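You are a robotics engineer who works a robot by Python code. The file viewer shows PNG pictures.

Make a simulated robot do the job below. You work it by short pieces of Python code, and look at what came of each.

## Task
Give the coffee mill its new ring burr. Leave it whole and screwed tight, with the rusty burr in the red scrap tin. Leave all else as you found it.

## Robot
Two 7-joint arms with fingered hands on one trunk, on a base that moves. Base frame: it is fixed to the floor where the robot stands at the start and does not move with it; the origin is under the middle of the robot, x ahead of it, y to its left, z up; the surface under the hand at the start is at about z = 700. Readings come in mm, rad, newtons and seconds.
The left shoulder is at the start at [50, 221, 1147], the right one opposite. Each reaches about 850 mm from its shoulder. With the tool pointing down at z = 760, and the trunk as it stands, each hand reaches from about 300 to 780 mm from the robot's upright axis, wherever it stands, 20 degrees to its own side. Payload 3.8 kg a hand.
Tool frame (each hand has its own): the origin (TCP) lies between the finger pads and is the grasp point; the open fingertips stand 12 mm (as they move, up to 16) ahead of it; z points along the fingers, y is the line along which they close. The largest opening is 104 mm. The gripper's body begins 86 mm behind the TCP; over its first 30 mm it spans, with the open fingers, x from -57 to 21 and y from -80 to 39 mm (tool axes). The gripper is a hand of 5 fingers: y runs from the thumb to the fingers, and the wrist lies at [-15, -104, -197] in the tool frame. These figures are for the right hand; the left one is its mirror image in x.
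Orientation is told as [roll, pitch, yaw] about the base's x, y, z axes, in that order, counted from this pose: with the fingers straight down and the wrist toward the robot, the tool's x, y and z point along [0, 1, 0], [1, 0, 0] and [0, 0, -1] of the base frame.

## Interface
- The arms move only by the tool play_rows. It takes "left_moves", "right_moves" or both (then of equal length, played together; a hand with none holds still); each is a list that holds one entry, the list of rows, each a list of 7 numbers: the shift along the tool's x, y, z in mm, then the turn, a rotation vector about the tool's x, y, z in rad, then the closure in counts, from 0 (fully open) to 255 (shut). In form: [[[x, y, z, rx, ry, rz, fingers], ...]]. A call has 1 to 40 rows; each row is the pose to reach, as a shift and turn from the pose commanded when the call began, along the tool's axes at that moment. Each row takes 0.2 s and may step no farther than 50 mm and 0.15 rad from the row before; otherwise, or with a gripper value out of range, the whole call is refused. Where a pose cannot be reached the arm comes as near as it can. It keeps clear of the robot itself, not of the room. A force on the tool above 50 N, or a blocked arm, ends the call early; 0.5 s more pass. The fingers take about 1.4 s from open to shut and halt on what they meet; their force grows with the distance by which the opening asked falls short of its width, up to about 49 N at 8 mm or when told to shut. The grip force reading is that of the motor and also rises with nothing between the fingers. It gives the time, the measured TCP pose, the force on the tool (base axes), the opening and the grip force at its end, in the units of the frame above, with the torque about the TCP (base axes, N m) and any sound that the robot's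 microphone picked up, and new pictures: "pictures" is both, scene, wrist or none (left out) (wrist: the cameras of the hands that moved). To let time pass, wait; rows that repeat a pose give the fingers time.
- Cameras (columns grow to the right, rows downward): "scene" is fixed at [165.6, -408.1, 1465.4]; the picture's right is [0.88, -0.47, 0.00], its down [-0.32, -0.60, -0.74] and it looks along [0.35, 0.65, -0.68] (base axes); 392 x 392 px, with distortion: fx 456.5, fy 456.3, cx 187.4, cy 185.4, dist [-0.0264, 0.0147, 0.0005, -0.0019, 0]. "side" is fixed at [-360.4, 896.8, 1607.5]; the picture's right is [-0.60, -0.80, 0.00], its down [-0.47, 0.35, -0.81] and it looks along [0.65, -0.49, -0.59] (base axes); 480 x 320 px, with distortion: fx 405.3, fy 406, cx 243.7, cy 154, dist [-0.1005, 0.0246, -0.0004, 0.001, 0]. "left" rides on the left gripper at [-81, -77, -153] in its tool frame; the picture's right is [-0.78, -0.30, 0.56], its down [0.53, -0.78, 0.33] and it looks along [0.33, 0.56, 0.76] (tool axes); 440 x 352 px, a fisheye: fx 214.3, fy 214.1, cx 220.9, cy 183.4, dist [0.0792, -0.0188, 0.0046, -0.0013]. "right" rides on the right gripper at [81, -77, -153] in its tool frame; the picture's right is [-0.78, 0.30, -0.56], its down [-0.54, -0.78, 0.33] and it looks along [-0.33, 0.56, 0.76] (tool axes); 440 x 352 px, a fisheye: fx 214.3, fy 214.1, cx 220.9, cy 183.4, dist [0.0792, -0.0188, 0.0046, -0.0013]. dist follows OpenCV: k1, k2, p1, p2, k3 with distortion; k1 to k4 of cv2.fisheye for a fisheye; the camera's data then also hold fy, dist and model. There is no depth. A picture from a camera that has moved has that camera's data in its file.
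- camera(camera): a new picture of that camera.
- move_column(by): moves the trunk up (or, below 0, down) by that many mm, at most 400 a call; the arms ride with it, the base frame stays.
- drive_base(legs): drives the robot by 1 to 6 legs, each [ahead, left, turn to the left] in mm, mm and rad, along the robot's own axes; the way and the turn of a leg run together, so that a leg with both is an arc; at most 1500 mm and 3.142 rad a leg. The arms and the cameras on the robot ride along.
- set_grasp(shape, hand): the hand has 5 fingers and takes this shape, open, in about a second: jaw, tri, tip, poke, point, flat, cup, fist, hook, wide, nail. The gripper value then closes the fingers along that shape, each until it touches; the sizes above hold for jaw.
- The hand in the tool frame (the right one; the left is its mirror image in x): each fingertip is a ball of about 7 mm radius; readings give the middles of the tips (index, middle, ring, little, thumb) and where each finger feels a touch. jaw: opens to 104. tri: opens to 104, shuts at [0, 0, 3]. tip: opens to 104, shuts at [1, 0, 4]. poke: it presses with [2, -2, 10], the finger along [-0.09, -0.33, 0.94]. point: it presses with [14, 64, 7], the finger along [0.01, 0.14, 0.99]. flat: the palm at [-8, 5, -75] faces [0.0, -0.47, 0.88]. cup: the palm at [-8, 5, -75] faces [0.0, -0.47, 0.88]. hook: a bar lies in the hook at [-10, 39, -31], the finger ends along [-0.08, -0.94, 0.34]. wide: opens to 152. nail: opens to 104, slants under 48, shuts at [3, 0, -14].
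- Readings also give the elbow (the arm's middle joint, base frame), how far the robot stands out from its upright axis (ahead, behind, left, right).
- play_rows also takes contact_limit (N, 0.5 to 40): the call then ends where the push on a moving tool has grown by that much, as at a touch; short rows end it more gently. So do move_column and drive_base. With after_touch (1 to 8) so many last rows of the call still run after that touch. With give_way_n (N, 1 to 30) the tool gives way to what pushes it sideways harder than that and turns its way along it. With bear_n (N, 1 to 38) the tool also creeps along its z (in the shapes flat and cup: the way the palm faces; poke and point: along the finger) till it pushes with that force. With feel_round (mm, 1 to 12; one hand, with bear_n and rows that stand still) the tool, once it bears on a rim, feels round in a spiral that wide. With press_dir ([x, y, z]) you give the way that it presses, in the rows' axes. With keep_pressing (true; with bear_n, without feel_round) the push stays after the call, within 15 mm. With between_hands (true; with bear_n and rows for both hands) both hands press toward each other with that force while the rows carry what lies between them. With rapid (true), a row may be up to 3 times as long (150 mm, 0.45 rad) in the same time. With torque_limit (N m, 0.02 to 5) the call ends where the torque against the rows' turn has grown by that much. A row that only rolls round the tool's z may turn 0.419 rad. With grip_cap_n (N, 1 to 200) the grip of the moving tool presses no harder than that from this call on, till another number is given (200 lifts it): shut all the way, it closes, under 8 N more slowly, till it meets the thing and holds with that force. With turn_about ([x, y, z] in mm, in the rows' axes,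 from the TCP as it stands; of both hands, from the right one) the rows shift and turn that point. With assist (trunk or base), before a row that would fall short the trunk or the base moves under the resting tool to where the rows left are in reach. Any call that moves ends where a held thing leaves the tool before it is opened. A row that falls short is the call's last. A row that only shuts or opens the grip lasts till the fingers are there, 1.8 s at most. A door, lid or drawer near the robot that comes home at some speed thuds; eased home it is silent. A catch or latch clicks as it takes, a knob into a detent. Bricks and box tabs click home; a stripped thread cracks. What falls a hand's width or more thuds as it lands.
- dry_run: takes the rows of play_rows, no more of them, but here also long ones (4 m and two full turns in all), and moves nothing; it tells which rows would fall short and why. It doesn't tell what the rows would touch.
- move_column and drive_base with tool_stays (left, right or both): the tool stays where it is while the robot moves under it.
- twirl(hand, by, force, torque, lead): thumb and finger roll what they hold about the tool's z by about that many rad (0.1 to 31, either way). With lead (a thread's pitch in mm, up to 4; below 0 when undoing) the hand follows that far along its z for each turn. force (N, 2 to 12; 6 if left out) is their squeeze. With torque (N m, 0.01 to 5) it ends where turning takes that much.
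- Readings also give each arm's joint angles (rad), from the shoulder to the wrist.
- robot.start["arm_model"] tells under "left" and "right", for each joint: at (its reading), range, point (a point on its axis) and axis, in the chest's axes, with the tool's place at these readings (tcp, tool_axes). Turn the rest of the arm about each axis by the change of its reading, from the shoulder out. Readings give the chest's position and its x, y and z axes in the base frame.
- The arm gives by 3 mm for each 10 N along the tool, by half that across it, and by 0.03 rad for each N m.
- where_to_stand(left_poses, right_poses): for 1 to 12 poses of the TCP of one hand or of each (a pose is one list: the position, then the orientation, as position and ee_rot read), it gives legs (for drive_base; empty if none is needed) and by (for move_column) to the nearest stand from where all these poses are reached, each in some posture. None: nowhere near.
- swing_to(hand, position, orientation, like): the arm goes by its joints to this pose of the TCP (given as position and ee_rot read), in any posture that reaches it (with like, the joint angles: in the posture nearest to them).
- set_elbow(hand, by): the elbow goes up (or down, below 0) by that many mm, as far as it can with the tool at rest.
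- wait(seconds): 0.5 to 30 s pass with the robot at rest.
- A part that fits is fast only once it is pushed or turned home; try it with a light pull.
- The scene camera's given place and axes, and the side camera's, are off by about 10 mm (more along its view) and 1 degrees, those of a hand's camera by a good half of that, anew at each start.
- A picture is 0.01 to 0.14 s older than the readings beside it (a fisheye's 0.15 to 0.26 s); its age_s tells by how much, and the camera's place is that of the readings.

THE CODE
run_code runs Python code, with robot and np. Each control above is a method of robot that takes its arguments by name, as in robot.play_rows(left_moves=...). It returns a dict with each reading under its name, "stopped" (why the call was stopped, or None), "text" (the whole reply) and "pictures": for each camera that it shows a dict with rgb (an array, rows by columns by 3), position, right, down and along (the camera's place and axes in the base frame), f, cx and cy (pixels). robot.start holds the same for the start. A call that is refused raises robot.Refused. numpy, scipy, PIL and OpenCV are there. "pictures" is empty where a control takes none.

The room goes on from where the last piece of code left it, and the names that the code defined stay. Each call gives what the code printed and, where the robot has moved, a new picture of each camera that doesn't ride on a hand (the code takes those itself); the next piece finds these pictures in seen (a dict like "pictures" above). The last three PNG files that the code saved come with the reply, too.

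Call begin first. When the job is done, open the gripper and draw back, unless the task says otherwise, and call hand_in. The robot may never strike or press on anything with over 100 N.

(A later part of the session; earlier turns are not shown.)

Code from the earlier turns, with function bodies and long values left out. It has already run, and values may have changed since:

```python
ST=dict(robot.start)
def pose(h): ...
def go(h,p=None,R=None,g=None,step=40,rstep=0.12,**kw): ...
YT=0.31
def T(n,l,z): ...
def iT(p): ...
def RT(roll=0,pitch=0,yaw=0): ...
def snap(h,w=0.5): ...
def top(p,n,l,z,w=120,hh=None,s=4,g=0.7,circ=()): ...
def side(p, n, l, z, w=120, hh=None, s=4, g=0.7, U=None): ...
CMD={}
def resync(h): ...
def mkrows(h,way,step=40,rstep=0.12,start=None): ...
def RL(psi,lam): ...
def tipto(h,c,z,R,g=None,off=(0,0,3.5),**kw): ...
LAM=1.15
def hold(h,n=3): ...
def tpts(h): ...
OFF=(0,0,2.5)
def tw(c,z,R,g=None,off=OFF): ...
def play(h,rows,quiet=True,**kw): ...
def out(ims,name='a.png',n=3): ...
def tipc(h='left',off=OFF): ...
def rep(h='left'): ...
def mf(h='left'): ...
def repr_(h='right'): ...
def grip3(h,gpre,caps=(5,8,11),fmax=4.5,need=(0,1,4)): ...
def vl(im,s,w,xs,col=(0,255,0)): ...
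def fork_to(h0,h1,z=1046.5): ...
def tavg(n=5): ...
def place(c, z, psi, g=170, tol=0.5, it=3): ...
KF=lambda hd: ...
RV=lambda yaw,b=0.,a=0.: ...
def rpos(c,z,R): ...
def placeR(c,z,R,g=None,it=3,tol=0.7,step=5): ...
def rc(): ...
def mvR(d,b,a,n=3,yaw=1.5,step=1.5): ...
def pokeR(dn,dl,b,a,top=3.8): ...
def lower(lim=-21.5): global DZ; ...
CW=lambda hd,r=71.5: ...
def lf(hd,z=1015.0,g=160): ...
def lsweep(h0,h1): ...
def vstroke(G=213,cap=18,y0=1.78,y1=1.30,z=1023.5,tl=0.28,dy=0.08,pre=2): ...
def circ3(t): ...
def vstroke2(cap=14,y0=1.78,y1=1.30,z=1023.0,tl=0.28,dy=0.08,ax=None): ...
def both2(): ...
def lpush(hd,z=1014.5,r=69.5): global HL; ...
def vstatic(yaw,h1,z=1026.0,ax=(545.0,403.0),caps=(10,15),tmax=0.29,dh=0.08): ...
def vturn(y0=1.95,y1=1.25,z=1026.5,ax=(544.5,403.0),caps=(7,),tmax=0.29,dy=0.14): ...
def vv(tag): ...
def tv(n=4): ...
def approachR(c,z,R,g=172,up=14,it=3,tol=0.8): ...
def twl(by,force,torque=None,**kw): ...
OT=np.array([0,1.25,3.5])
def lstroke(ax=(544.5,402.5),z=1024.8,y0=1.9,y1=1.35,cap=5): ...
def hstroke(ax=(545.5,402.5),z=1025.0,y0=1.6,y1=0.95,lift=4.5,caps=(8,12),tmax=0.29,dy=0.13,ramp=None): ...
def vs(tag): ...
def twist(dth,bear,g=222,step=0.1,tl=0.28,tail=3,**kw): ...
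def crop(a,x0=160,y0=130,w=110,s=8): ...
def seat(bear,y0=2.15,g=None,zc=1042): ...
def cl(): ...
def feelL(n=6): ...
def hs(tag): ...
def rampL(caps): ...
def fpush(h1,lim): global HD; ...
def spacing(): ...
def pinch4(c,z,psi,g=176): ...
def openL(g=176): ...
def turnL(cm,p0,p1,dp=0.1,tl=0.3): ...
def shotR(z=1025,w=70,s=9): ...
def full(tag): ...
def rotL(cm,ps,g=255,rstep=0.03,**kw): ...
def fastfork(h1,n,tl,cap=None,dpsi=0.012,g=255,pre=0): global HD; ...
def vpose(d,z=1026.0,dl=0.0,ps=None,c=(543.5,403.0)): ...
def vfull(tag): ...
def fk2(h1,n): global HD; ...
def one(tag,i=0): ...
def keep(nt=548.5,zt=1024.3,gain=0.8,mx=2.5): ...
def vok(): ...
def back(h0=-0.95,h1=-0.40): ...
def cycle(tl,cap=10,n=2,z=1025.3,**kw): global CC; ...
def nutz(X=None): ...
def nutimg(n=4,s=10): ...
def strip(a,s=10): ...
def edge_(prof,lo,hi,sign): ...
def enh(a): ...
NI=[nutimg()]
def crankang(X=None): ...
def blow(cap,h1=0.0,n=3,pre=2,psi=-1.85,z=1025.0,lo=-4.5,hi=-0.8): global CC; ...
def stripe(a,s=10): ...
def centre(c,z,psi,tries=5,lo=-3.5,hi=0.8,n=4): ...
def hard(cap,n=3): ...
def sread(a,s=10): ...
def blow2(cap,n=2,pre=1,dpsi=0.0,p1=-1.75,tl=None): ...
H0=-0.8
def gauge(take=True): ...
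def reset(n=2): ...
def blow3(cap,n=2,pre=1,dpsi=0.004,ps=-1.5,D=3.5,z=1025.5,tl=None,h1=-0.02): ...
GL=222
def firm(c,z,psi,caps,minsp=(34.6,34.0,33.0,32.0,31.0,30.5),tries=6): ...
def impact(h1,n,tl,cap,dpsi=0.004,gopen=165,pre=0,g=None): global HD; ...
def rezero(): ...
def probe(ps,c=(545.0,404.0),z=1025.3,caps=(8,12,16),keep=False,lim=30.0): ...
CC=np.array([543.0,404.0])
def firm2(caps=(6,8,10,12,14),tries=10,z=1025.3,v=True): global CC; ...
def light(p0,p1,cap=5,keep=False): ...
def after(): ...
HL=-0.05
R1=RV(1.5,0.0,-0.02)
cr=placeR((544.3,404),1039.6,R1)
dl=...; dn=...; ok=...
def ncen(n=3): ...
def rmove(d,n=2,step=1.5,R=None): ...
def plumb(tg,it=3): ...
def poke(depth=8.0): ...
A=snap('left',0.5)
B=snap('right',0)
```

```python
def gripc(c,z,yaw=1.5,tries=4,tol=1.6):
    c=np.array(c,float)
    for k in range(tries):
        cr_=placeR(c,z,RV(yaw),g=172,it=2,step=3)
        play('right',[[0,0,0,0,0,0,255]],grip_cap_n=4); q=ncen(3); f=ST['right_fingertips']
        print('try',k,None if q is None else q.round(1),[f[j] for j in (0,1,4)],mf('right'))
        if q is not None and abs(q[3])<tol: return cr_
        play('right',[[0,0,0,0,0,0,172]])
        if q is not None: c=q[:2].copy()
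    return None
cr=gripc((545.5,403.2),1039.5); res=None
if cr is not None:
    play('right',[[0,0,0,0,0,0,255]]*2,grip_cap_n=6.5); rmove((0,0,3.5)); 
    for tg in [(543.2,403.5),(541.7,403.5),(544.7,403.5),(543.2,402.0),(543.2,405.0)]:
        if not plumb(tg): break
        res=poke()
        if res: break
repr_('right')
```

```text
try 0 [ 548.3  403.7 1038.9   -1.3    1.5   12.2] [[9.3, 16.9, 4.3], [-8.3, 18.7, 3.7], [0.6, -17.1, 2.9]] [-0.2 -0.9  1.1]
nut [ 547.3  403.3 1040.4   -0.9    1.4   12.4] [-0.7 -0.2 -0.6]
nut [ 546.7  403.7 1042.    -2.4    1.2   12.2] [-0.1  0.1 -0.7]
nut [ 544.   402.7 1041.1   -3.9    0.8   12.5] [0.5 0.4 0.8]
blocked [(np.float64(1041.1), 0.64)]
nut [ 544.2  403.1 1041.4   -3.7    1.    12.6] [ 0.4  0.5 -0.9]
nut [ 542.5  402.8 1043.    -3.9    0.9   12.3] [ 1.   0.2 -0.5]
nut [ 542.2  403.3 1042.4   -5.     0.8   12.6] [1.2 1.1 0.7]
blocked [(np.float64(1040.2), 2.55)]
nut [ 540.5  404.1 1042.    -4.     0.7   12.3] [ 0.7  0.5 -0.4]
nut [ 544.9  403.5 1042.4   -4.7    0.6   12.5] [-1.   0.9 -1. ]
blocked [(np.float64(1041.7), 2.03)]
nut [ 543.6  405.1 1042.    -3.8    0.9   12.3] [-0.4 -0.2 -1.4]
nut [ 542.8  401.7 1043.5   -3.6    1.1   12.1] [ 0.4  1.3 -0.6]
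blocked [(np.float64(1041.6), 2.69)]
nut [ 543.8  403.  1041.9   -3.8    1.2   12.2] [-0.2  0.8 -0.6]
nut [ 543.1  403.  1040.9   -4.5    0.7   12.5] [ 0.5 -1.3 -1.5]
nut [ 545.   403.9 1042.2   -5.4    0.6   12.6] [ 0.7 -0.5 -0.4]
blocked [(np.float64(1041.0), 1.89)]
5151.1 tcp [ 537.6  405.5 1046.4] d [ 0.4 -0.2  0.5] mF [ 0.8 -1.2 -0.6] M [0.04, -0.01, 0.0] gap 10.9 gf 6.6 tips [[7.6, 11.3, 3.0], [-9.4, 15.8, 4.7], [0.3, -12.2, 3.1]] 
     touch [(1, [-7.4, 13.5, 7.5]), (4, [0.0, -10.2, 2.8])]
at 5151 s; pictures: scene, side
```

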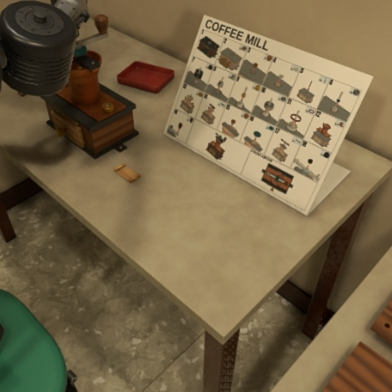

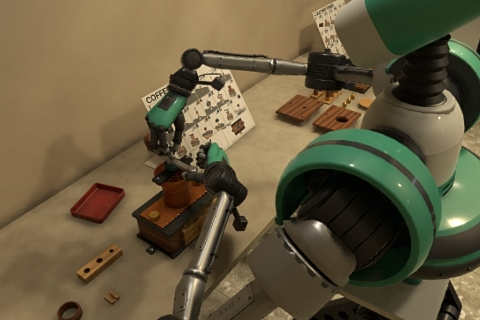

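```python
def reseat(c,tg,z=1039.3,cap=9,stop_z=1031.0):
    cr_=gripc(c,z)
    if cr_ is None: return None
    q=ncen(1)
    play('right',[[0,0,0,0,0,0,255]]*2,grip_cap_n=6.5); play('right',[[0,0,0,0,0,0,255]]*2,grip_cap_n=cap)
    p,R=CMD['right']; d=np.array(tg)-q[:2]
    play('right',mkrows('right',[(p+T(0,0,6),R,None),(p+T(*d,6),R,None)],step=3)); q=ncen(2); print('hang',None if q is None else q.round(1),mf('right'))
    if q is None: return None
    e=np.array(tg)-q[:2]
    if np.linalg.norm(e)>1: rmove((*np.clip(e,-3,3),0),n=1,step=3)
    log=[]
    while rc()[2]>stop_z+0.8:
        F=rmove((0,0,-2.5),n=2,step=2.5); log.append((round(float(rc()[2]),1),float(F[2])))
        if F[2]>0.5: print('blocked',log,ncen(1)); return False
    print('free',log,ncen(1)); return True
q=rc(); play('right',[[0,0,0,0,0,0,172]],grip_cap_n=4); hold('right',1)
res=reseat((544.0,404.5),(543.2,403.5)); print(res); repr_('right')
```

```text
try 0 [ 545.4  404.8 1039.    -0.6    1.3   12.4] [[8.8, 17.3, 3.9], [-8.9, 17.1, 3.4], [0.4, -18.9, 3.0]] [-0.7  0.8 -0.3]
hang [ 543.   404.1 1046.1   -1.3    1.6   12.4] [ 0.7  0.3 -0.3]
blocked [(1043.5, 0.19), (1040.9, 0.57)] [ 542.3  403.4 1040.9   -1.1    1.    12.1]
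False
5165.1 tcp [ 541.1  402.4 1044.4] d [-0.  -0.3 -0.4] mF [0.3 0.8 0.5] M [0.03, -0.03, 0.06] gap 14.7 gf 6.6 tips [[9.0, 13.6, 3.6], [-8.2, 14.8, 3.7], [-0.4, -15.1, 2.6]] 
     touch [(0, [6.0, 10.9, 4.1]), (1, [-7.3, 11.5, 4.3]), (4, [-1.1, -11.1, 2.9])]
at 5165 s; pictures: scene, side
```

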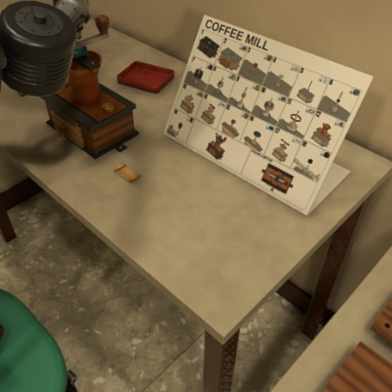

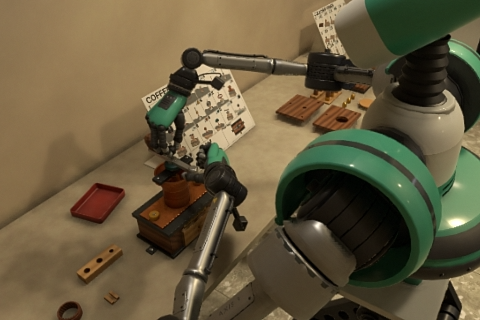

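```python
def tsp():
    f=ST['right_fingertips']; return (f[0][1]+f[1][1])/2-f[4][1]
def reseat(c,tg,z=1038.8,stop_z=1031.0):
    cr_=gripc(c,z)
    if cr_ is None: return None
    q=ncen(1); p,R=CMD['right']; d=np.array(tg)-q[:2]
    F=rmove((0,0,5),n=2,step=2.5); print('lift',rc().round(1),F,round(tsp(),1))
    F=rmove((*d,0),n=2,step=2); q=ncen(1); print('hang',None if q is None else q.round(1),F,round(tsp(),1))
    if q is None: return None
    log=[]
    while rc()[2]>stop_z+0.8:
        F=rmove((0,0,-2.0),n=2,step=2.0); log.append((round(float(rc()[2]),1),float(F[2])))
        if F[2]>0.5: print('blocked',log,ncen(1),round(tsp(),1)); return False
    print('free',log,ncen(1),round(tsp(),1)); return True
play('right',[[0,0,0,0,0,0,172]],grip_cap_n=4); hold('right',3); print(mf('right'))
res=reseat((542.5,403.5),(543.2,403.5)); print(res); repr_('right')
play('left',[[0,0,0,0,0,0,60]]); A=snap('left',0.5); B=snap('right',0)
out([vl(side(A,543.5,403,1010,90,120,7,g=0.55),7,90,(0,)),top(B,543.5,403,1043,80,80,10,g=0.55,circ=(12,))],n=2)
```

```text
[-0.2 -0.   0.1]
try 0 [ 544.3  403.  1038.9   -3.     0.3   12.5] [[7.9, 14.0, 4.6], [-8.4, 17.0, 4.5], [0.0, -18.1, 3.2]] [-0.1  0.7 -0.1]
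try 1 [ 544.6  401.4 1037.6    1.3    0.1   12.3] [[9.0, 15.4, 3.9], [-8.0, 14.2, 4.0], [-0.2, -17.9, 3.3]] [ 0.3  1.5 -0. ]
lift [ 545.5  402.5 1041.2] [ 0.1  0.6 -1.2] 29.5
hang [ 543.3  401.5 1042.4    2.    -0.8   12.2] [ 0.5 -0.7 -1. ] 29.0
blocked [(1041.0, 0.49), (1038.7, 0.47), (1038.0, 1.88)] [ 543.4  402.4 1038.     2.1   -1.2   12.3] 29.6
False
5184.6 tcp [ 545.6  403.5 1041.5] d [ 0.2 -0.8 -0. ] mF [0.2 0.1 2.1] M [-0.04, 0.01, -0.02] gap 18.1 gf 3.6 tips [[9.0, 14.1, 4.1], [-8.1, 12.4, 3.3], [0.6, -16.4, 1.9]] 
     touch [(0, [7.0, 10.0, 4.1]), (1, [-5.2, 8.6, 2.3]), (4, [0.6, -13.4, 2.2])]
at 5186 s; pictures: scene, side, a.png
```

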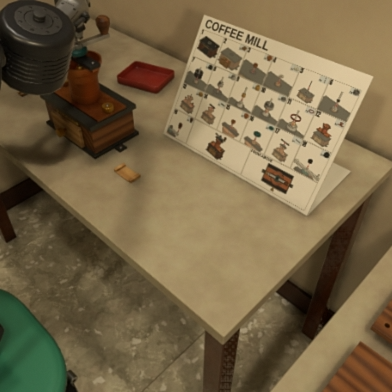

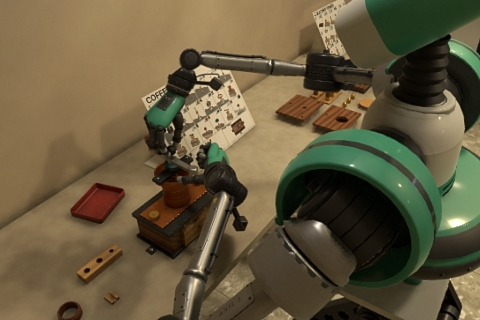

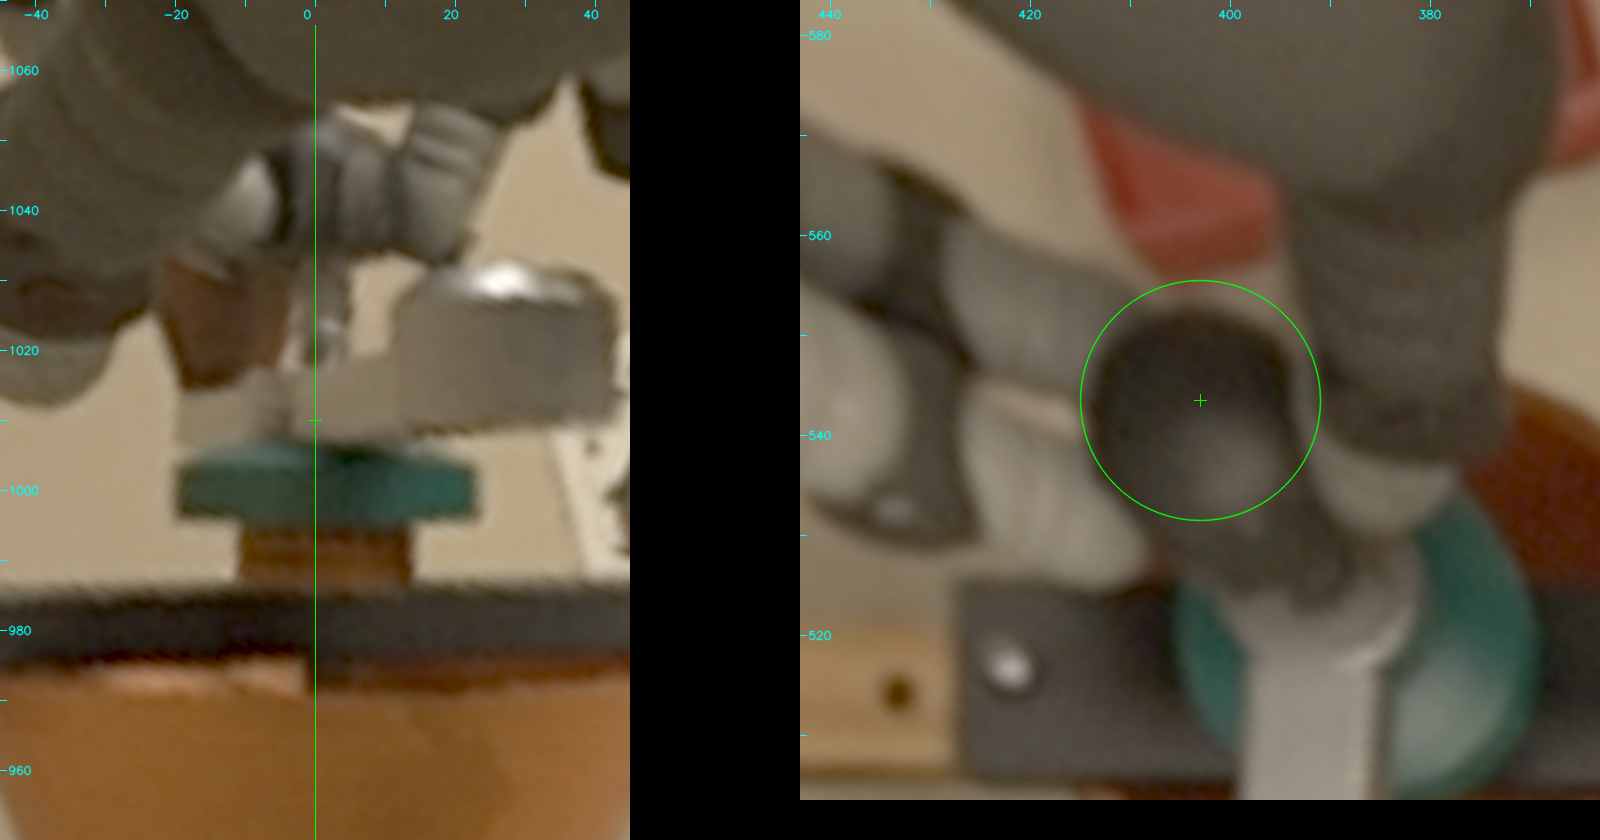

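```python
def search(pts,zup=1043.5,zdn=1036.8):
    R=RV(1.5)
    for tg in pts:
        p,_=CMD['right']; go('right',p+T(0,0,zup-rc()[2]),R,step=4); q=ncen(1)
        if q is None or abs(q[3])>4: print('regrip',q); return None
        e=np.clip(np.array(tg)-q[:2],-4,4); p,_=CMD['right']; dz=zdn-rc()[2]
        rows=mkrows('right',[(p+T(*e,0),R,None)],step=4); rows=rows+rows[-1:]; play('right',rows)
        p,_=CMD['right']; rows=mkrows('right',[(p+T(0,0,dz),R,None)],step=3.5); play('right',rows+rows[-1:]*3)
        F=mf('right'); print(np.round(tg,1),rc().round(1),'cx %.1f'%q[3],F)
        if F[2]<-0.35: return True
        if np.linalg.norm(F)>7: return None
    return False
G=[(543.2+i*1.6,403.3+j*1.6) for i in range(-2,3) for j in range(-2,3)]; G.sort(key=lambda q:np.hypot(q[0]-543.2,q[1]-403.3))
res=search(G[:13]); print(res); repr_('right')
```

```text
[543.2 403.3] [ 545.3  404.1 1037.3] cx 1.5 [0.4 0.2 2.4]
[541.6 403.3] [ 543.8  407.  1037. ] cx 3.0 [ 1.8 -1.7  0.7]
[543.2 401.7] [ 544.   403.  1045.7] cx 1.4 [ 1.1  0.2 13.1]
None
5196.4 tcp [ 543.9  401.7 1049.2] d [ 0.2 -1.4  9.3] mF [ 1.1  0.2 13.1] M [0.02, 0.12, -0.01] gap 11.2 gf 3.4 tips [[9.4, 9.4, 2.8], [-9.5, 10.8, 4.1], [-0.3, -10.7, 1.4]] 
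     touch []
at 5196 s; pictures: scene, side
```

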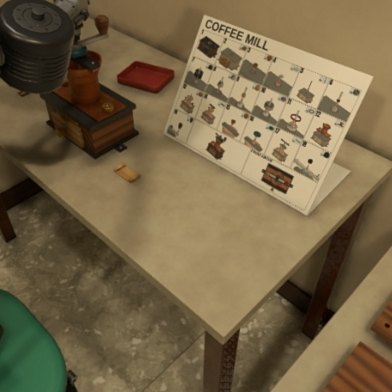

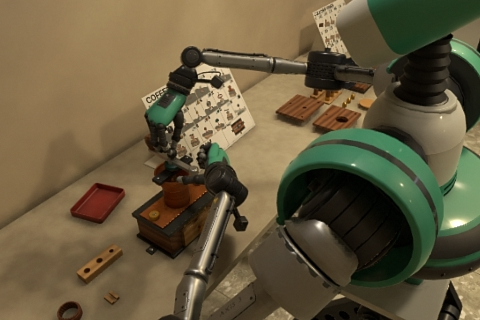

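```python
p,R=CMD['right']; go('right',p+T(0,0,10),R,step=5); play('right',[[0,0,0,0,0,0,160]],grip_cap_n=4); hold('right',2); repr_('right')
go('right',CMD['right'][0]+T(0,0,25),R,160,step=10); hold('right',2); print(iT(pose('right')[0]-CMD['right'][0])); resync('right')
p,R=CMD['left']; go('left',p+T(0,0,35),R,100,step=8,contact_limit=3)
go('left',*tw((440,400),1062,RL(-1.15,LAM))[:2],100,step=12,rstep=0.08); hold('left',2)
A1=snap('left',0.5); print(iT(A1['position']))
go('left',*tw((500,500),1062,RL(-2.2,LAM))[:2],100,step=12,rstep=0.08); hold('left',2)
A2=snap('left',0.5); print(iT(A2['position']),ST.get('stopped'))
out([vl(side(X,543.5,403,985,120,150,7,g=0.55),7,120,(-35,0,35)) for X in (A1,A2)],n=2)
```

```text
5198.9 tcp [ 543.6  403.3 1048.7] d [-0.   0.2 -1.2] mF [-0.2  0.3 -0.4] M [-0.01, 0.01, 0.0] gap 38.0 gf 0.0 tips [[9.2, 26.0, 3.7], [-7.8, 26.0, 4.1], [-0.1, -26.5, 3.7]] 
     touch [] 
[ 0.4 -1.2  0.5]
[ 246.2  402.  1047.2]
[ 406.1  668.3 1047.8] None
at 5209 s; pictures: scene, side, a.png
```

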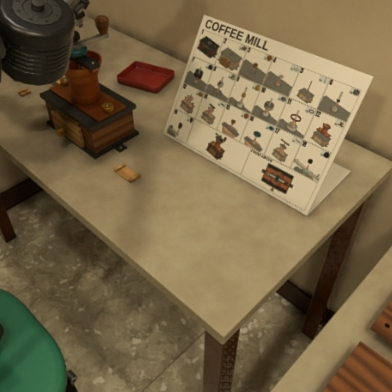

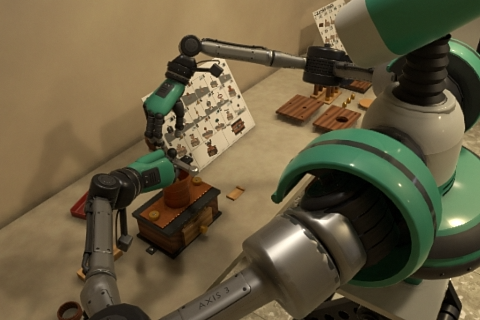

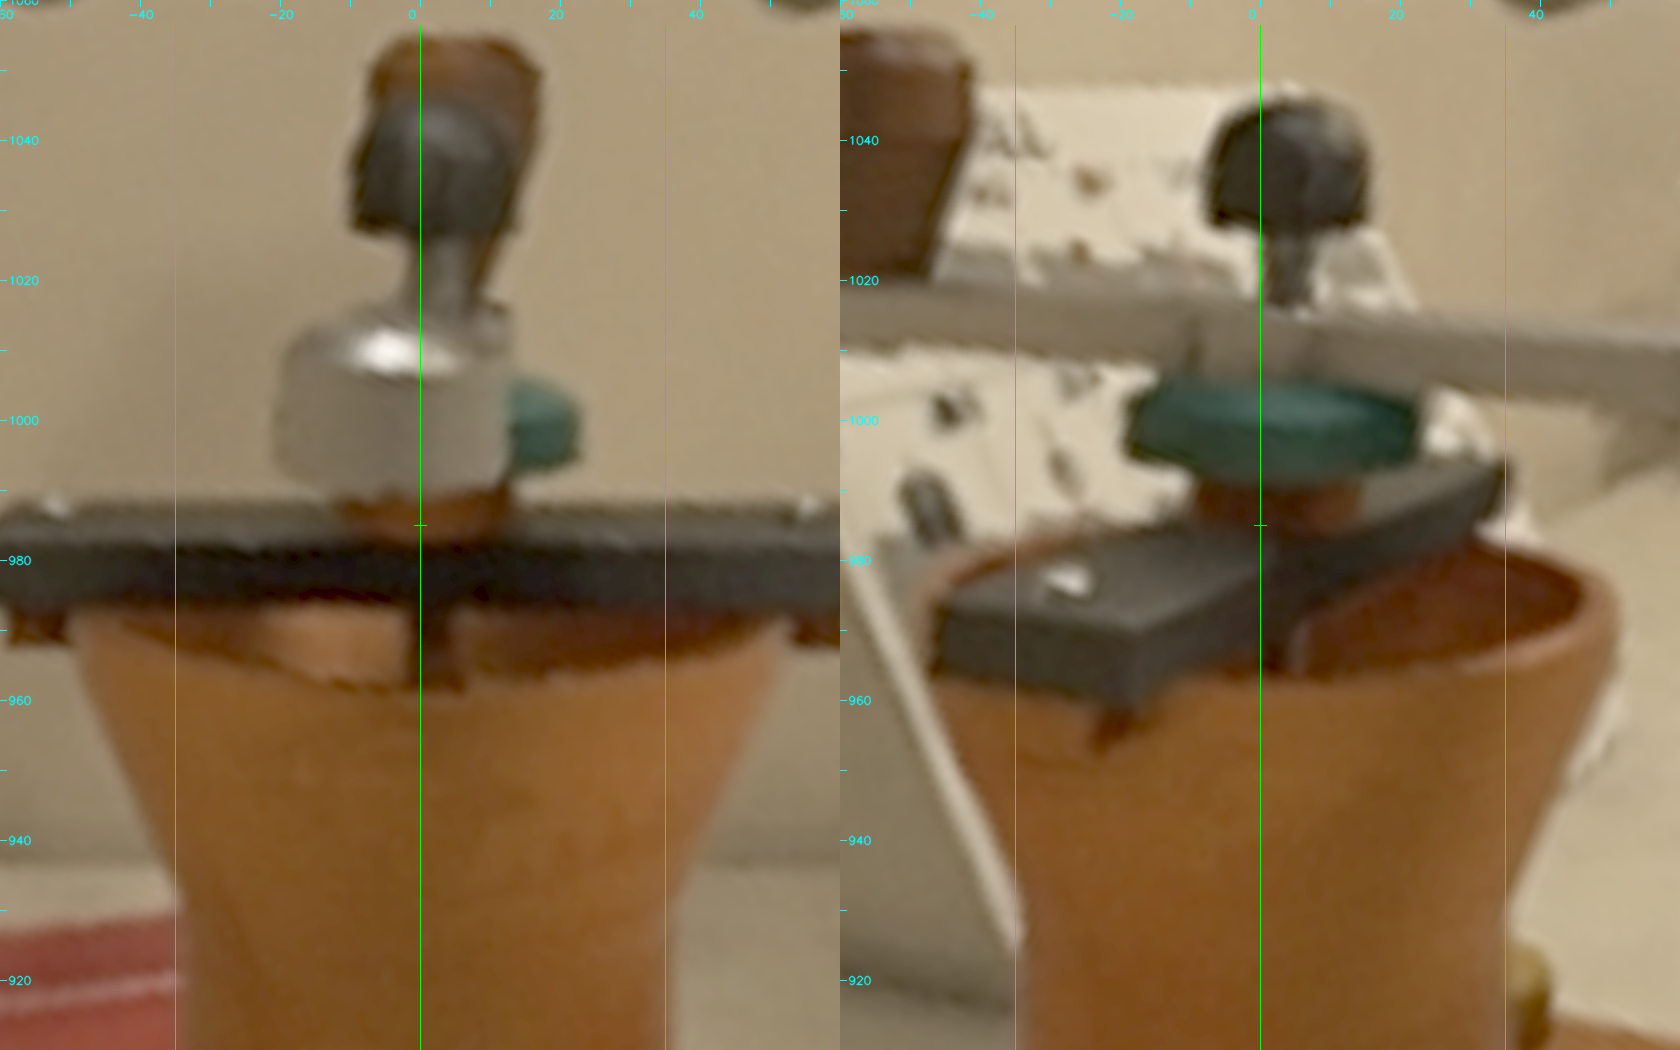

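```python
go('left',*tw((455,420),1062,RL(-1.5,LAM))[:2],160,step=12,rstep=0.08)
play('left',mkrows('left',[lf(HL,1050)],step=12,rstep=0.08)); hold('left',2)
r=go('left',*lf(HL),step=5,contact_limit=2.5); hold('left',3); rep()
Y0=2.0
print(robot.dry_run(right_moves=[mkrows('right',[(rpos((541,402.5),1060,RV(Y0)),RV(Y0),165),(rpos((541,402.5),1033,RV(Y0)),RV(Y0),165),(rpos((541,402.5),1033,RV(0.6)),RV(0.6),165)],50,0.3)])['text'][:200])
go('right',rpos((541,402.5),1060,RV(Y0)),RV(Y0),165,step=10,rstep=0.1)
go('right',rpos((541,402.5),1034,RV(Y0)),RV(Y0),165,step=5,contact_limit=2.5); hold('right',2); print(rc(),mf('right'))
def twist(c,z,cap,tl,y0=2.0,y1=0.74,n=3,pre=1,gopen=168,rapid=False,tol=2.2):
    cr_=gripc(c,z,yaw=y0,tol=tol)
    if cr_ is None: return None
    P=T(*cr_); ys=[y0]*pre+list(np.linspace(y0,y1,n+1)[1:])
    p0,R0_=CMD['right']; rows=[]
    for y in ys:
        d=R0_.T@(P-RV(y)@OT-p0); rows.append([0,0,0,0,0,float(y0-y),255])
    rows+=[rows[-1][:6]+[gopen]]; t0=ST['time_s']
    r=play('right',rows,grip_cap_n=cap,torque_limit=tl,**({'rapid':True} if rapid else {})); dt=ST['time_s']-t0
    f=ST['right_fingertips']; print('dt %.1f yaw %.2f'%(dt,ST['right_ee_rot'][2]-YT),'tips',[f[j] for j in (0,1,4)]); vs('end')
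    play('right',[[0,0,0,0,0,0,gopen]],grip_cap_n=4); hold('right',2); return r
r=twist((541,402.5),1033.2,7,0.08)
play('left',[[0,0,0,0,0,0,160]]); A=snap('left',0.5); B=snap('right',0)
out([vl(side(A,543.5,403,1010,90,120,7,g=0.55),7,90,(0,)),top(B,543.5,403,1037,80,80,10,g=0.55,circ=(12,))],n=2)
```

```text
5215.9 tip [ 472.3  407.1 1014.6] d [ 0.4  1.1 -0.4] F [-0.8 -0.9 -0.5] M [0. 0. 0.] gap 39.0 gf 0.1 I [0.2, 26.1, 3.3] T [-0.4, -28.1, 2.8] touch [] 
every row is in reach
right fingertips at the last pose, as now bent (base frame): [[400.0, 574.0, 1032.0], [414.0, 564.0, 1032.0], [407.0, 527.0, 1092.0], [415.0, 519.0, 1098.0], [375.0, 527.0, 1033.
[ 539.8  403.7 1033.3] [-0.2 -0.4  0.1]
try 0 [ 540.1  401.6 1031.5    0.9    1.    12.1] [[9.2, 15.9, 4.0], [-7.5, 15.4, 4.6], [-0.2, -17.4, 2.3]] [0.1 1.1 0.9]
Traceback (most recent call last):
  File "code483", line 19, in <module>
    r=twist((541,402.5),1033.2,7,0.08)
  File "code483", line 16, in twist
    r=play('right',rows,grip_cap_n=cap,torque_limit=tl,**({'rapid':True} if rapid else {})); dt=ST['time_s']-t0
  File "code101", line 4, in play
    r=_play(h,rows,quiet,**kw)
  File "code21", line 7, in play
    r=upd(robot.play_rows(**{h+'_moves':[rows]},**kw)); GR[h]=rows[-1][6]
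          ~~~~~~~~~~~~~~~^^^^^^^^^^^^^^^^^^^^^^^^^^^^
Refused: row 2 steps farther than a row can; nothing moved
at 5225 s; pictures: scene, side
```

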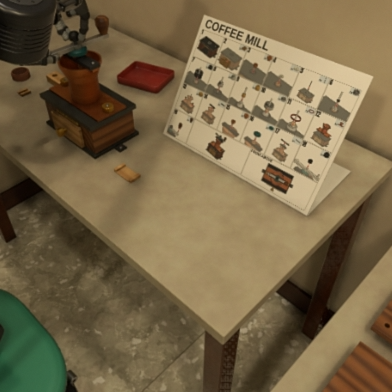

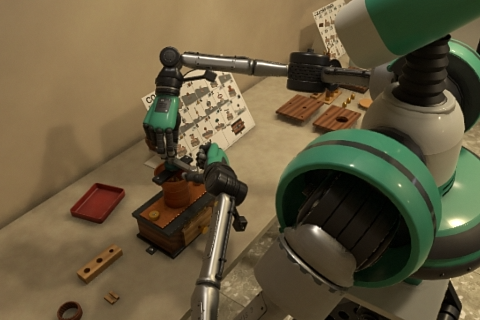

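```python
play('right',[[0,0,0,0,0,0,172]],grip_cap_n=4)
r=twist((540.5,402),1033.5,7,0.08,y1=0.8)
A=snap('left',0.5); B=snap('right',0)
out([vl(side(A,543.5,403,1010,90,120,7,g=0.55),7,90,(0,)),top(B,543.5,403,1037,80,80,10,g=0.55,circ=(12,))],n=2)
```

```text
try 0 [ 540.9  402.3 1034.7   -0.     0.9   11.9] [[7.7, 15.6, 3.8], [-9.0, 16.5, 3.9], [0.3, -16.9, 2.6]] [ 0.1 -0.5 -0.2]
dt 2.1 yaw 0.80 tips [[9.0, 25.1, 3.5], [-9.0, 25.5, 3.8], [-0.1, -25.2, 2.5]]
end Mz -0.01 stopNm -0.06 F [ 0.  -1.3  0.2] gf 0.0 gap 36.6 c None None [None, None, None] pos [ 542.3  402.4 1035.2]
at 5234 s; pictures: scene, side, a.png
```

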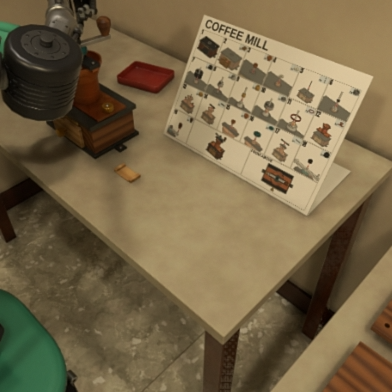

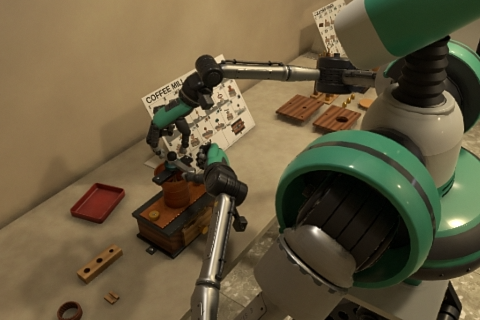

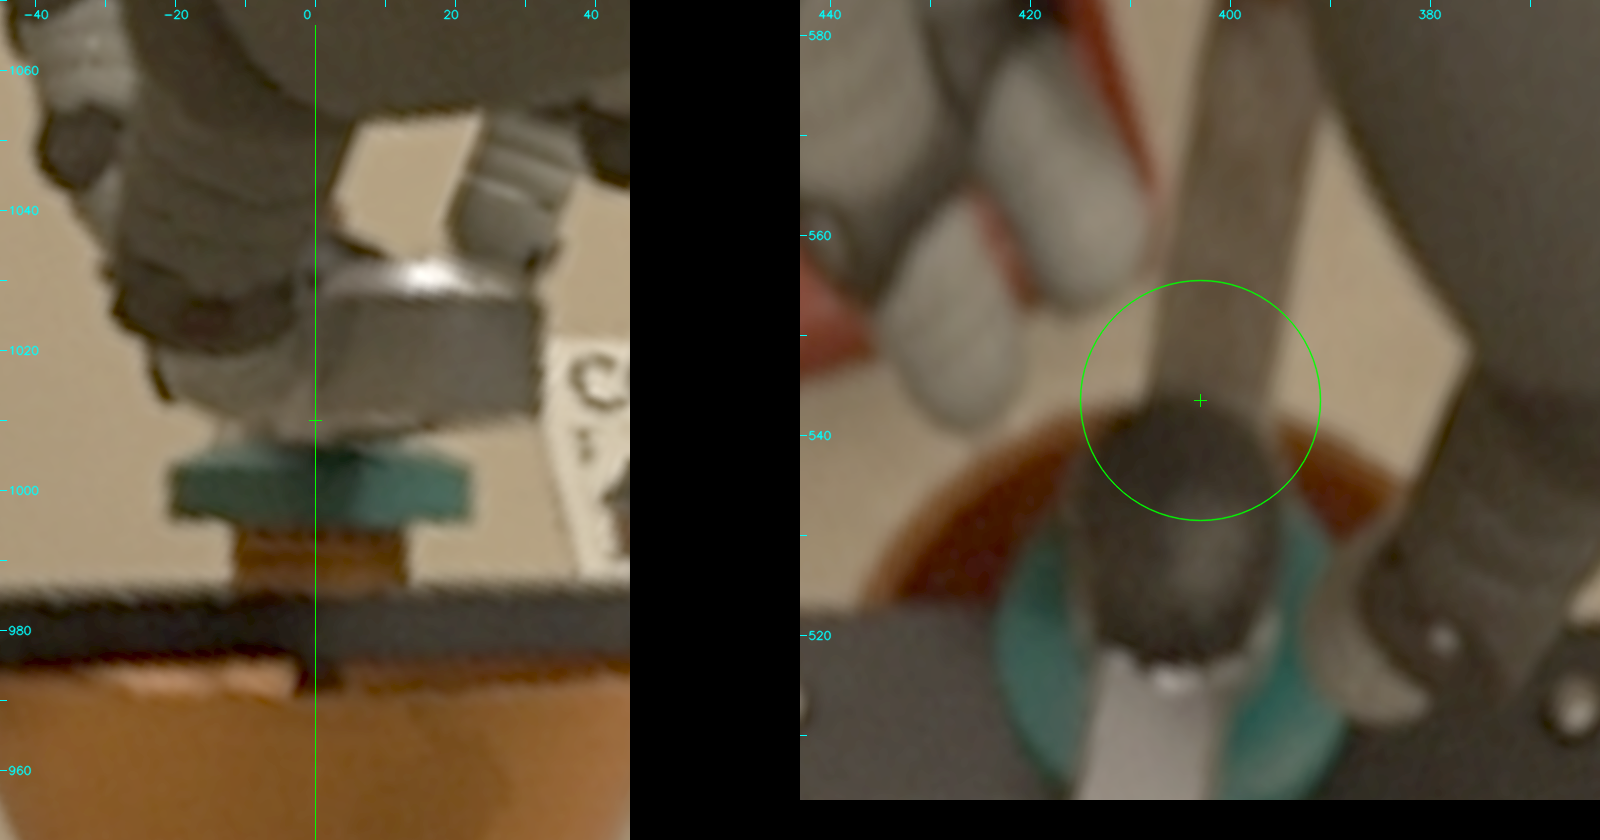

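```python
p,R=CMD['right']; go('right',p+T(0,0,60),R,165,step=10,contact_limit=3); go('right',rpos((560,402),1095,RV(1.35)),RV(1.35),165,step=15,rstep=0.1); hold('right',2); resync('right')
hd=-0.14; go('right',T(*KF(hd),1095),RT(0,0,hd+1.5),165,step=15); B=snap('right',0.5)
out([top(B,*KF(hd),1052,70,70,8,g=0.55,circ=(13,)),top(B,543.5,403,1016,200,200,3.5,g=0.55,circ=(12,72))],n=2)
```

```text
at 5241 s; pictures: scene, side, a.png
```

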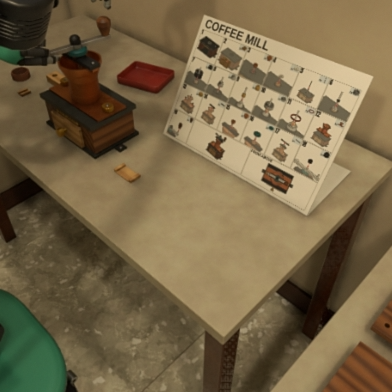

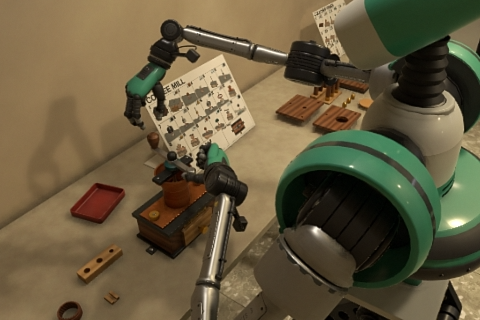

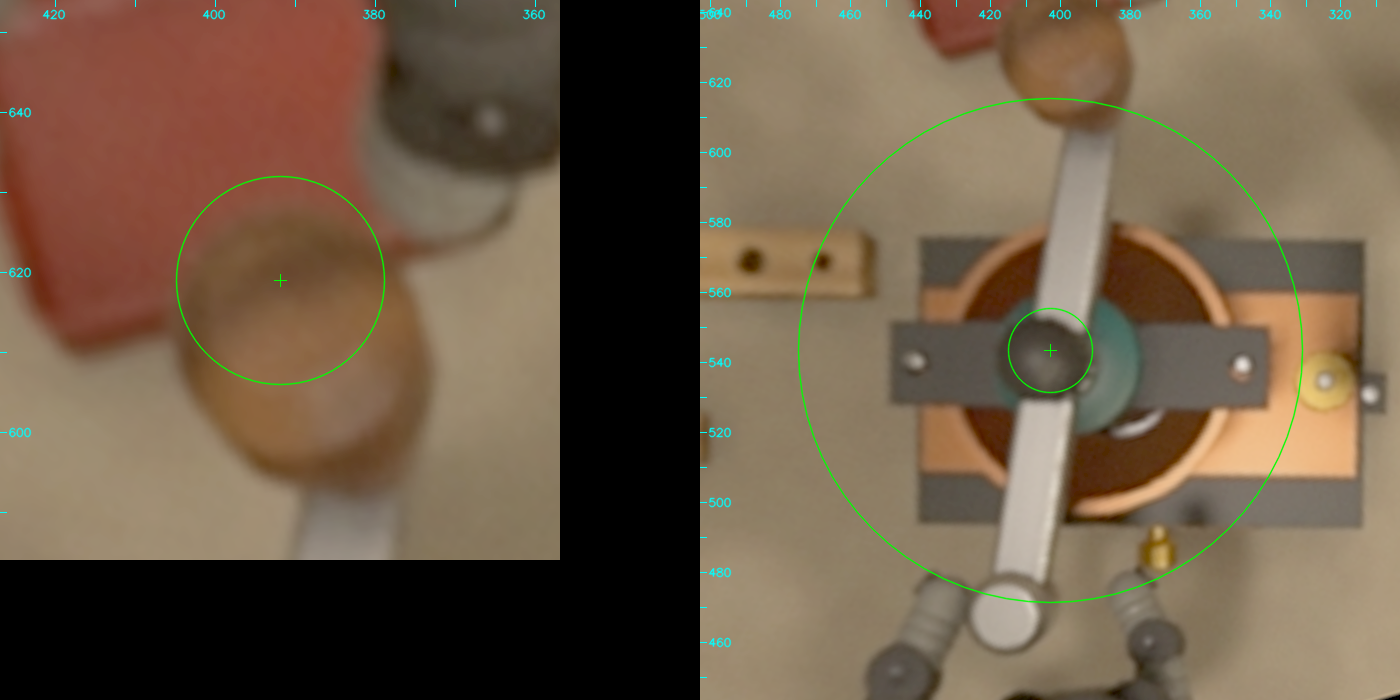

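```python
HD=-0.14
r=go('right',T(*(KF(HD)+np.array([-2,0])),1046.5),RT(0,0,HD+1.5),165,step=6,contact_limit=2.5); hold('right',2); print(mf('right'),r.get('stopped'))
p,R=CMD['left']; go('left',p+T(0,0,38),R,160,step=8,contact_limit=3); hold('left',2); resync('left')
if not r.get('stopped'):
    print(fork_to(HD,H0)); HD=H0; fk2(H0,1)
    tipto('left',(544.5,404),1052,RL(-1.4,LAM),165,off=OFF,step=12); tipto('left',(544.5,404),1027,RL(-1.4,LAM),165,off=OFF,step=5,contact_limit=3); hold('left',2); print(tipc(),mf('left'))
    cm=np.array([543.5,404.0,1026.0]); gauge(); light(-1.1,-1.5); gauge(False)
    out([enh(a) for a in NI[-2:]])
```

```text
[-0.4 -0.   0.1] None
-0.58 [-0.5 -0.1 -0. ] [] 
-0.8 [ 0.1  0.1 -0.1] [] 
True
[ 543.1  404.7 1027. ] [-0.  -0.  -0.2]
GAUGE ([3.0, 3.1], [(-2.1, 6.9), (4.6, 3.8)], 1.5)
GAUGE ([3.4, 3.9], [(-2.2, 11.8), (4.9, 9.1)], 1.0)
at 5274 s; pictures: scene, side, a.png
```

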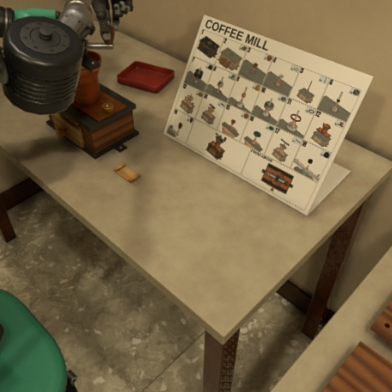

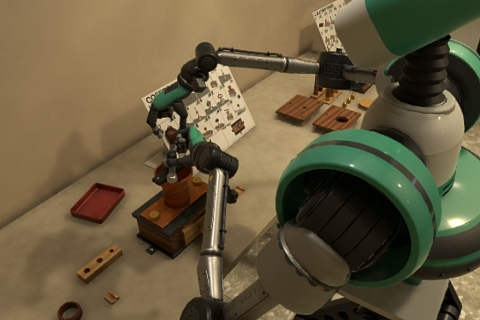

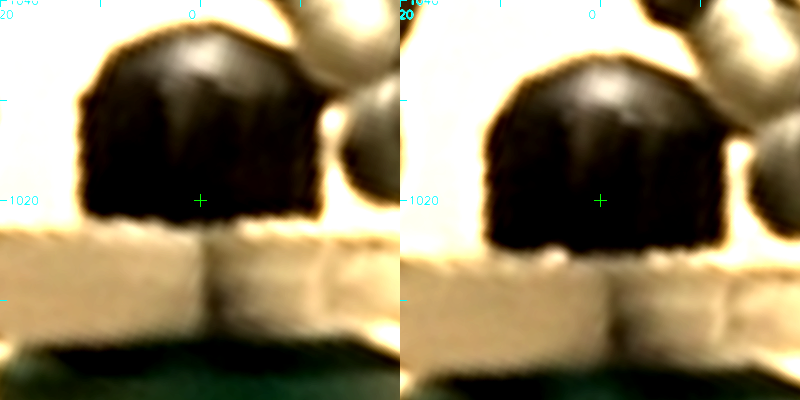

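```python
fk2(-0.05,6)
print(light(-1.55,-1.1),light(-1.55,-1.1))
def blow4(cap,h1,ps=-1.45,D=3.0,z=1026.0,tl=None,n=2,pre=1,dpsi=0.0):
    for k in range(3):
        go('left',*vpose(D,z+0.3*k,ps=ps,c=(543.0,403.5)),172,step=3,rstep=0.08); hold('left',1)
        play('left',[[0,0,0,0,0,0,GL]],grip_cap_n=5); full('  5'); t=tpts('left')
        if t[0] is None or t[4] is None or (t[0][2]+t[4][2])/2>3.1 or np.linalg.norm(ST['left_ft_force'])>5: play('left',[[0,0,0,0,0,0,172]]); print('again'); D+=1
        else: break
    else: return None
    r=impact(h1,n,tl,cap,dpsi=dpsi,gopen=165,pre=pre); hold('left',2); print(mf('left')); return r
r=blow4(10,H0); LI=[]
rotL(cm,-1.3,160,0.1); a=nutimg(2); LI.append(a); print('after',sread(a))
if abs(strip(a)[1][1]-24)<2.5:
    for i in range(4):
        ok=light(-1.5,-1.24); rotL(cm,-1.3,160,0.1); a=nutimg(2); LI.append(a); print(i,sread(a))
        if not ok: break
out([enh(a) for a in LI],n=5 if len(LI)>4 else 3)
```

```text
-1.10 gap 17.1 gf 4.4 bI [-0.7, 10.6, 2.7] bT [-0.2, -11.1, 1.2] tI [-2.8, 9.8, 3.7] tT None F [-4.3, -2.9, 10.0] Mz 0.01 fk 0.01 tip [540.1, 402.3, 1032.7] 
False True
  5 gap 21.4 gf 4.9 bI [0.1, 18.8, 3.7] bT [0.1, -16.9, 3.4] tI [0.7, 12.9, 3.7] tT [-0.1, -11.4, 3.2] F [-0.7, -0.6, 0.7] Mz -0.03 fk -0.03 tip [544.9, 404.7, 1026.8] 
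again
  5 gap 20.0 gf 5.0 bI [-0.2, 15.2, 3.7] bT [0.2, -17.1, 1.8] tI [0.7, 10.5, 4.2] tT [-0.2, -12.2, 1.9] F [-0.0, 0.3, -0.2] Mz -0.03 fk -0.01 tip [545.5, 405.2, 1028.2] 
dt 2.3 hd -0.80  []
[ 0.3  0.7 -0.4]
after ([4.7, 4.7], [(-1.5, 11.3), (5.1, 3.4)], 0.4)
0 ([0.3, 0.5], [(0.6, 13.4), (-5.8, 6.1)], 0.3)
1 ([0.6, 0.6], [(1.2, 8.4), (-5.4, 5.6)], 0.6)
2 ([0.6, 0.6], [(1.9, 6.2), (-4.7, 6.1)], 1.3)
3 ([0.3, 0.6], [(1.5, 10.4), (-4.8, 7.0)], 1.2)
at 5322 s; pictures: scene, side, a.png
```

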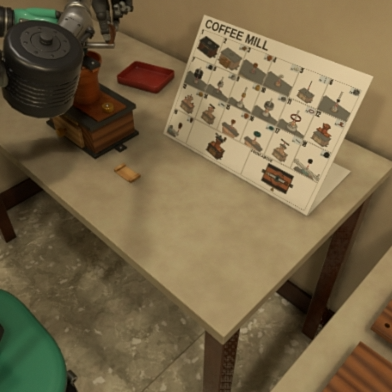

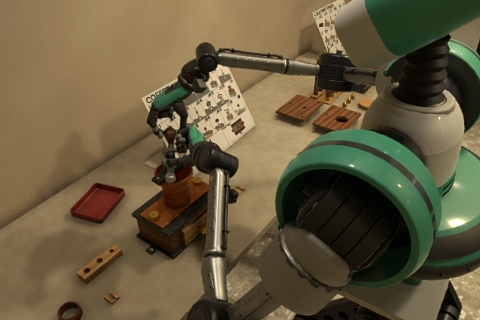

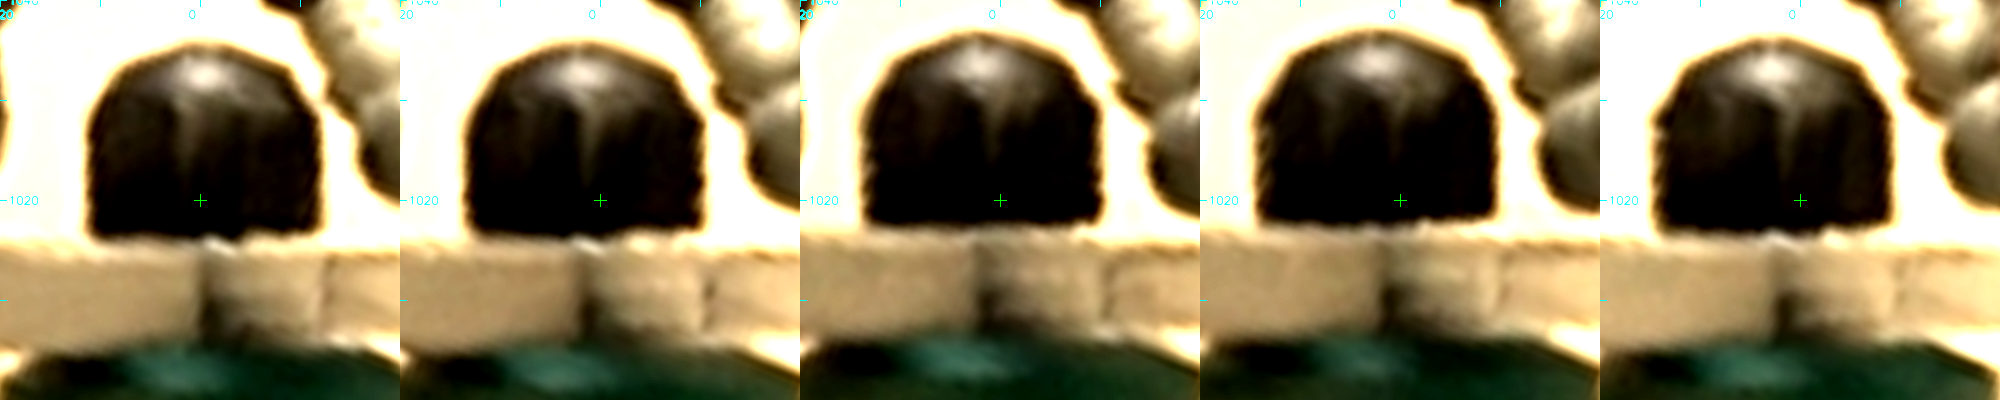

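```python
def firm3(caps,tries=10,z=1025.6,ps0=-1.4):
    global CC
    for k in range(tries):
        ps=ps0+np.random.uniform(-0.08,0.08); place(CC,z,ps,g=176,it=2)
        if abs(tipc()[2]-z)>1.3: continue
        play('left',[[0,0,0,0,0,0,GL]],grip_cap_n=4); a=tavg(2); log=['psi %.2f'%ps]
        if a is not None:
            dz=(a[:,2].mean()-3.3)*3.2; log.append('n %.1f dz %.1f z %.1f 4:%.1f'%(tipc()[0],dz,tipc()[2],spacing())); ok=spacing()>33 and -3.8<dz<0.8
            if abs(dz)<9: CC=np.array([np.clip(0.5*CC[0]+0.5*(tipc()[0]+np.clip(dz+1.5,-4,4)),541.5,548),404.0])
            for cp in caps:
                if not ok: break
                play('left',[[0,0,0,0,0,0,GL]]*2,grip_cap_n=cp); log.append('%g:%.1f'%(cp,spacing())); ok=spacing()>(32.3 if cp<9 else 31.0) and np.linalg.norm(ST['left_ft_force'])<4
            if ok: print(*log,'OK'); return True
        play('left',[[0,0,0,0,0,0,176]],grip_cap_n=4); print(*log)
        if np.linalg.norm(ST['left_ft_force'])>3: print('force',ST['left_ft_force']); return False
    return False
play('left',[[0,0,0,0,0,0,165]]); fk2(0.03,7); fk2(-0.44,4); CC=np.array([544.0,404.0])
if firm3((6,8,10)):
    r=impact(-0.95,2,0.08,10,dpsi=-0.004); hold('left',2); print(mf('left'),rezero())
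out([nutz()])
```

```text
psi -1.46 n 543.3 dz 0.5 z 1026.5 4:36.2 6:33.7 8:34.1 10:34.9 OK
  stop gap 12.8 gf 7.4 bI [-1.9, 4.8, 1.5] bT [-1.0, -7.2, 0.0] tI [-0.6, 4.7, 4.3] tT [2.4, -6.6, 8.3] F [-4.2, 0.2, 2.6] Mz 0.01 fk -0.01 tip [534.7, 402.8, 1029.8] stopped in row 3 (left hand): the torque grew by t
dt 1.2 hd -0.93 stopped in row 3 (left hand): the torque grew by the amount asked; the []
[-0.1  0.2  0.1] [ 4.9 -0.2 -1.4]
at 5340 s; pictures: scene, side, a.png
```

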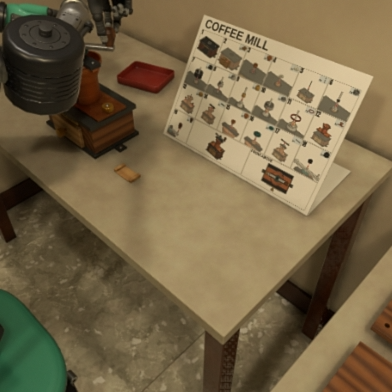

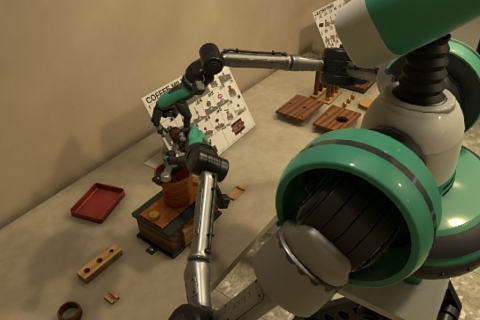

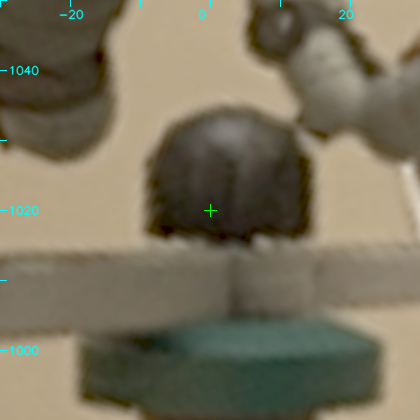

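```python
hold('right',2); print(iT(pose('right')[0]-CMD['right'][0])); fk2(-0.88,1); cm=np.array([545.0,404.0,1025.8]); LI=[]
rotL(cm,-1.3,160,0.1); a=nutimg(2); LI.append(a); print('after',sread(a))
for i in range(5):
    ok=light(-1.5,-1.24); rotL(cm,-1.3,160,0.1); a=nutimg(2); LI.append(a); print(i,sread(a))
    if not ok: break
out([enh(a) for a in LI],n=3)
```

```text
[ 3.6 -0.9  0.1]
after ([0.3, 0.5], [(0.1, 10.4), (-6.3, 4.5)], -0.2)
0 ([0.6], [(-0.1, 8.4)], -0.7)
1 ([0.7, 0.9], [(0.7, 13.5), (-5.7, 6.5)], 0.0)
2 ([0.1, 0.3], [(0.0, 11.0), (-6.4, 6.0)], -0.1)
3 ([0.0, 0.5], [(-0.2, 14.3), (-6.3, 6.9)], -0.2)
4 ([0.7, 0.9], [(0.7, 14.0), (-5.7, 7.0)], 0.0)
at 5375 s; pictures: scene, side, a.png
```

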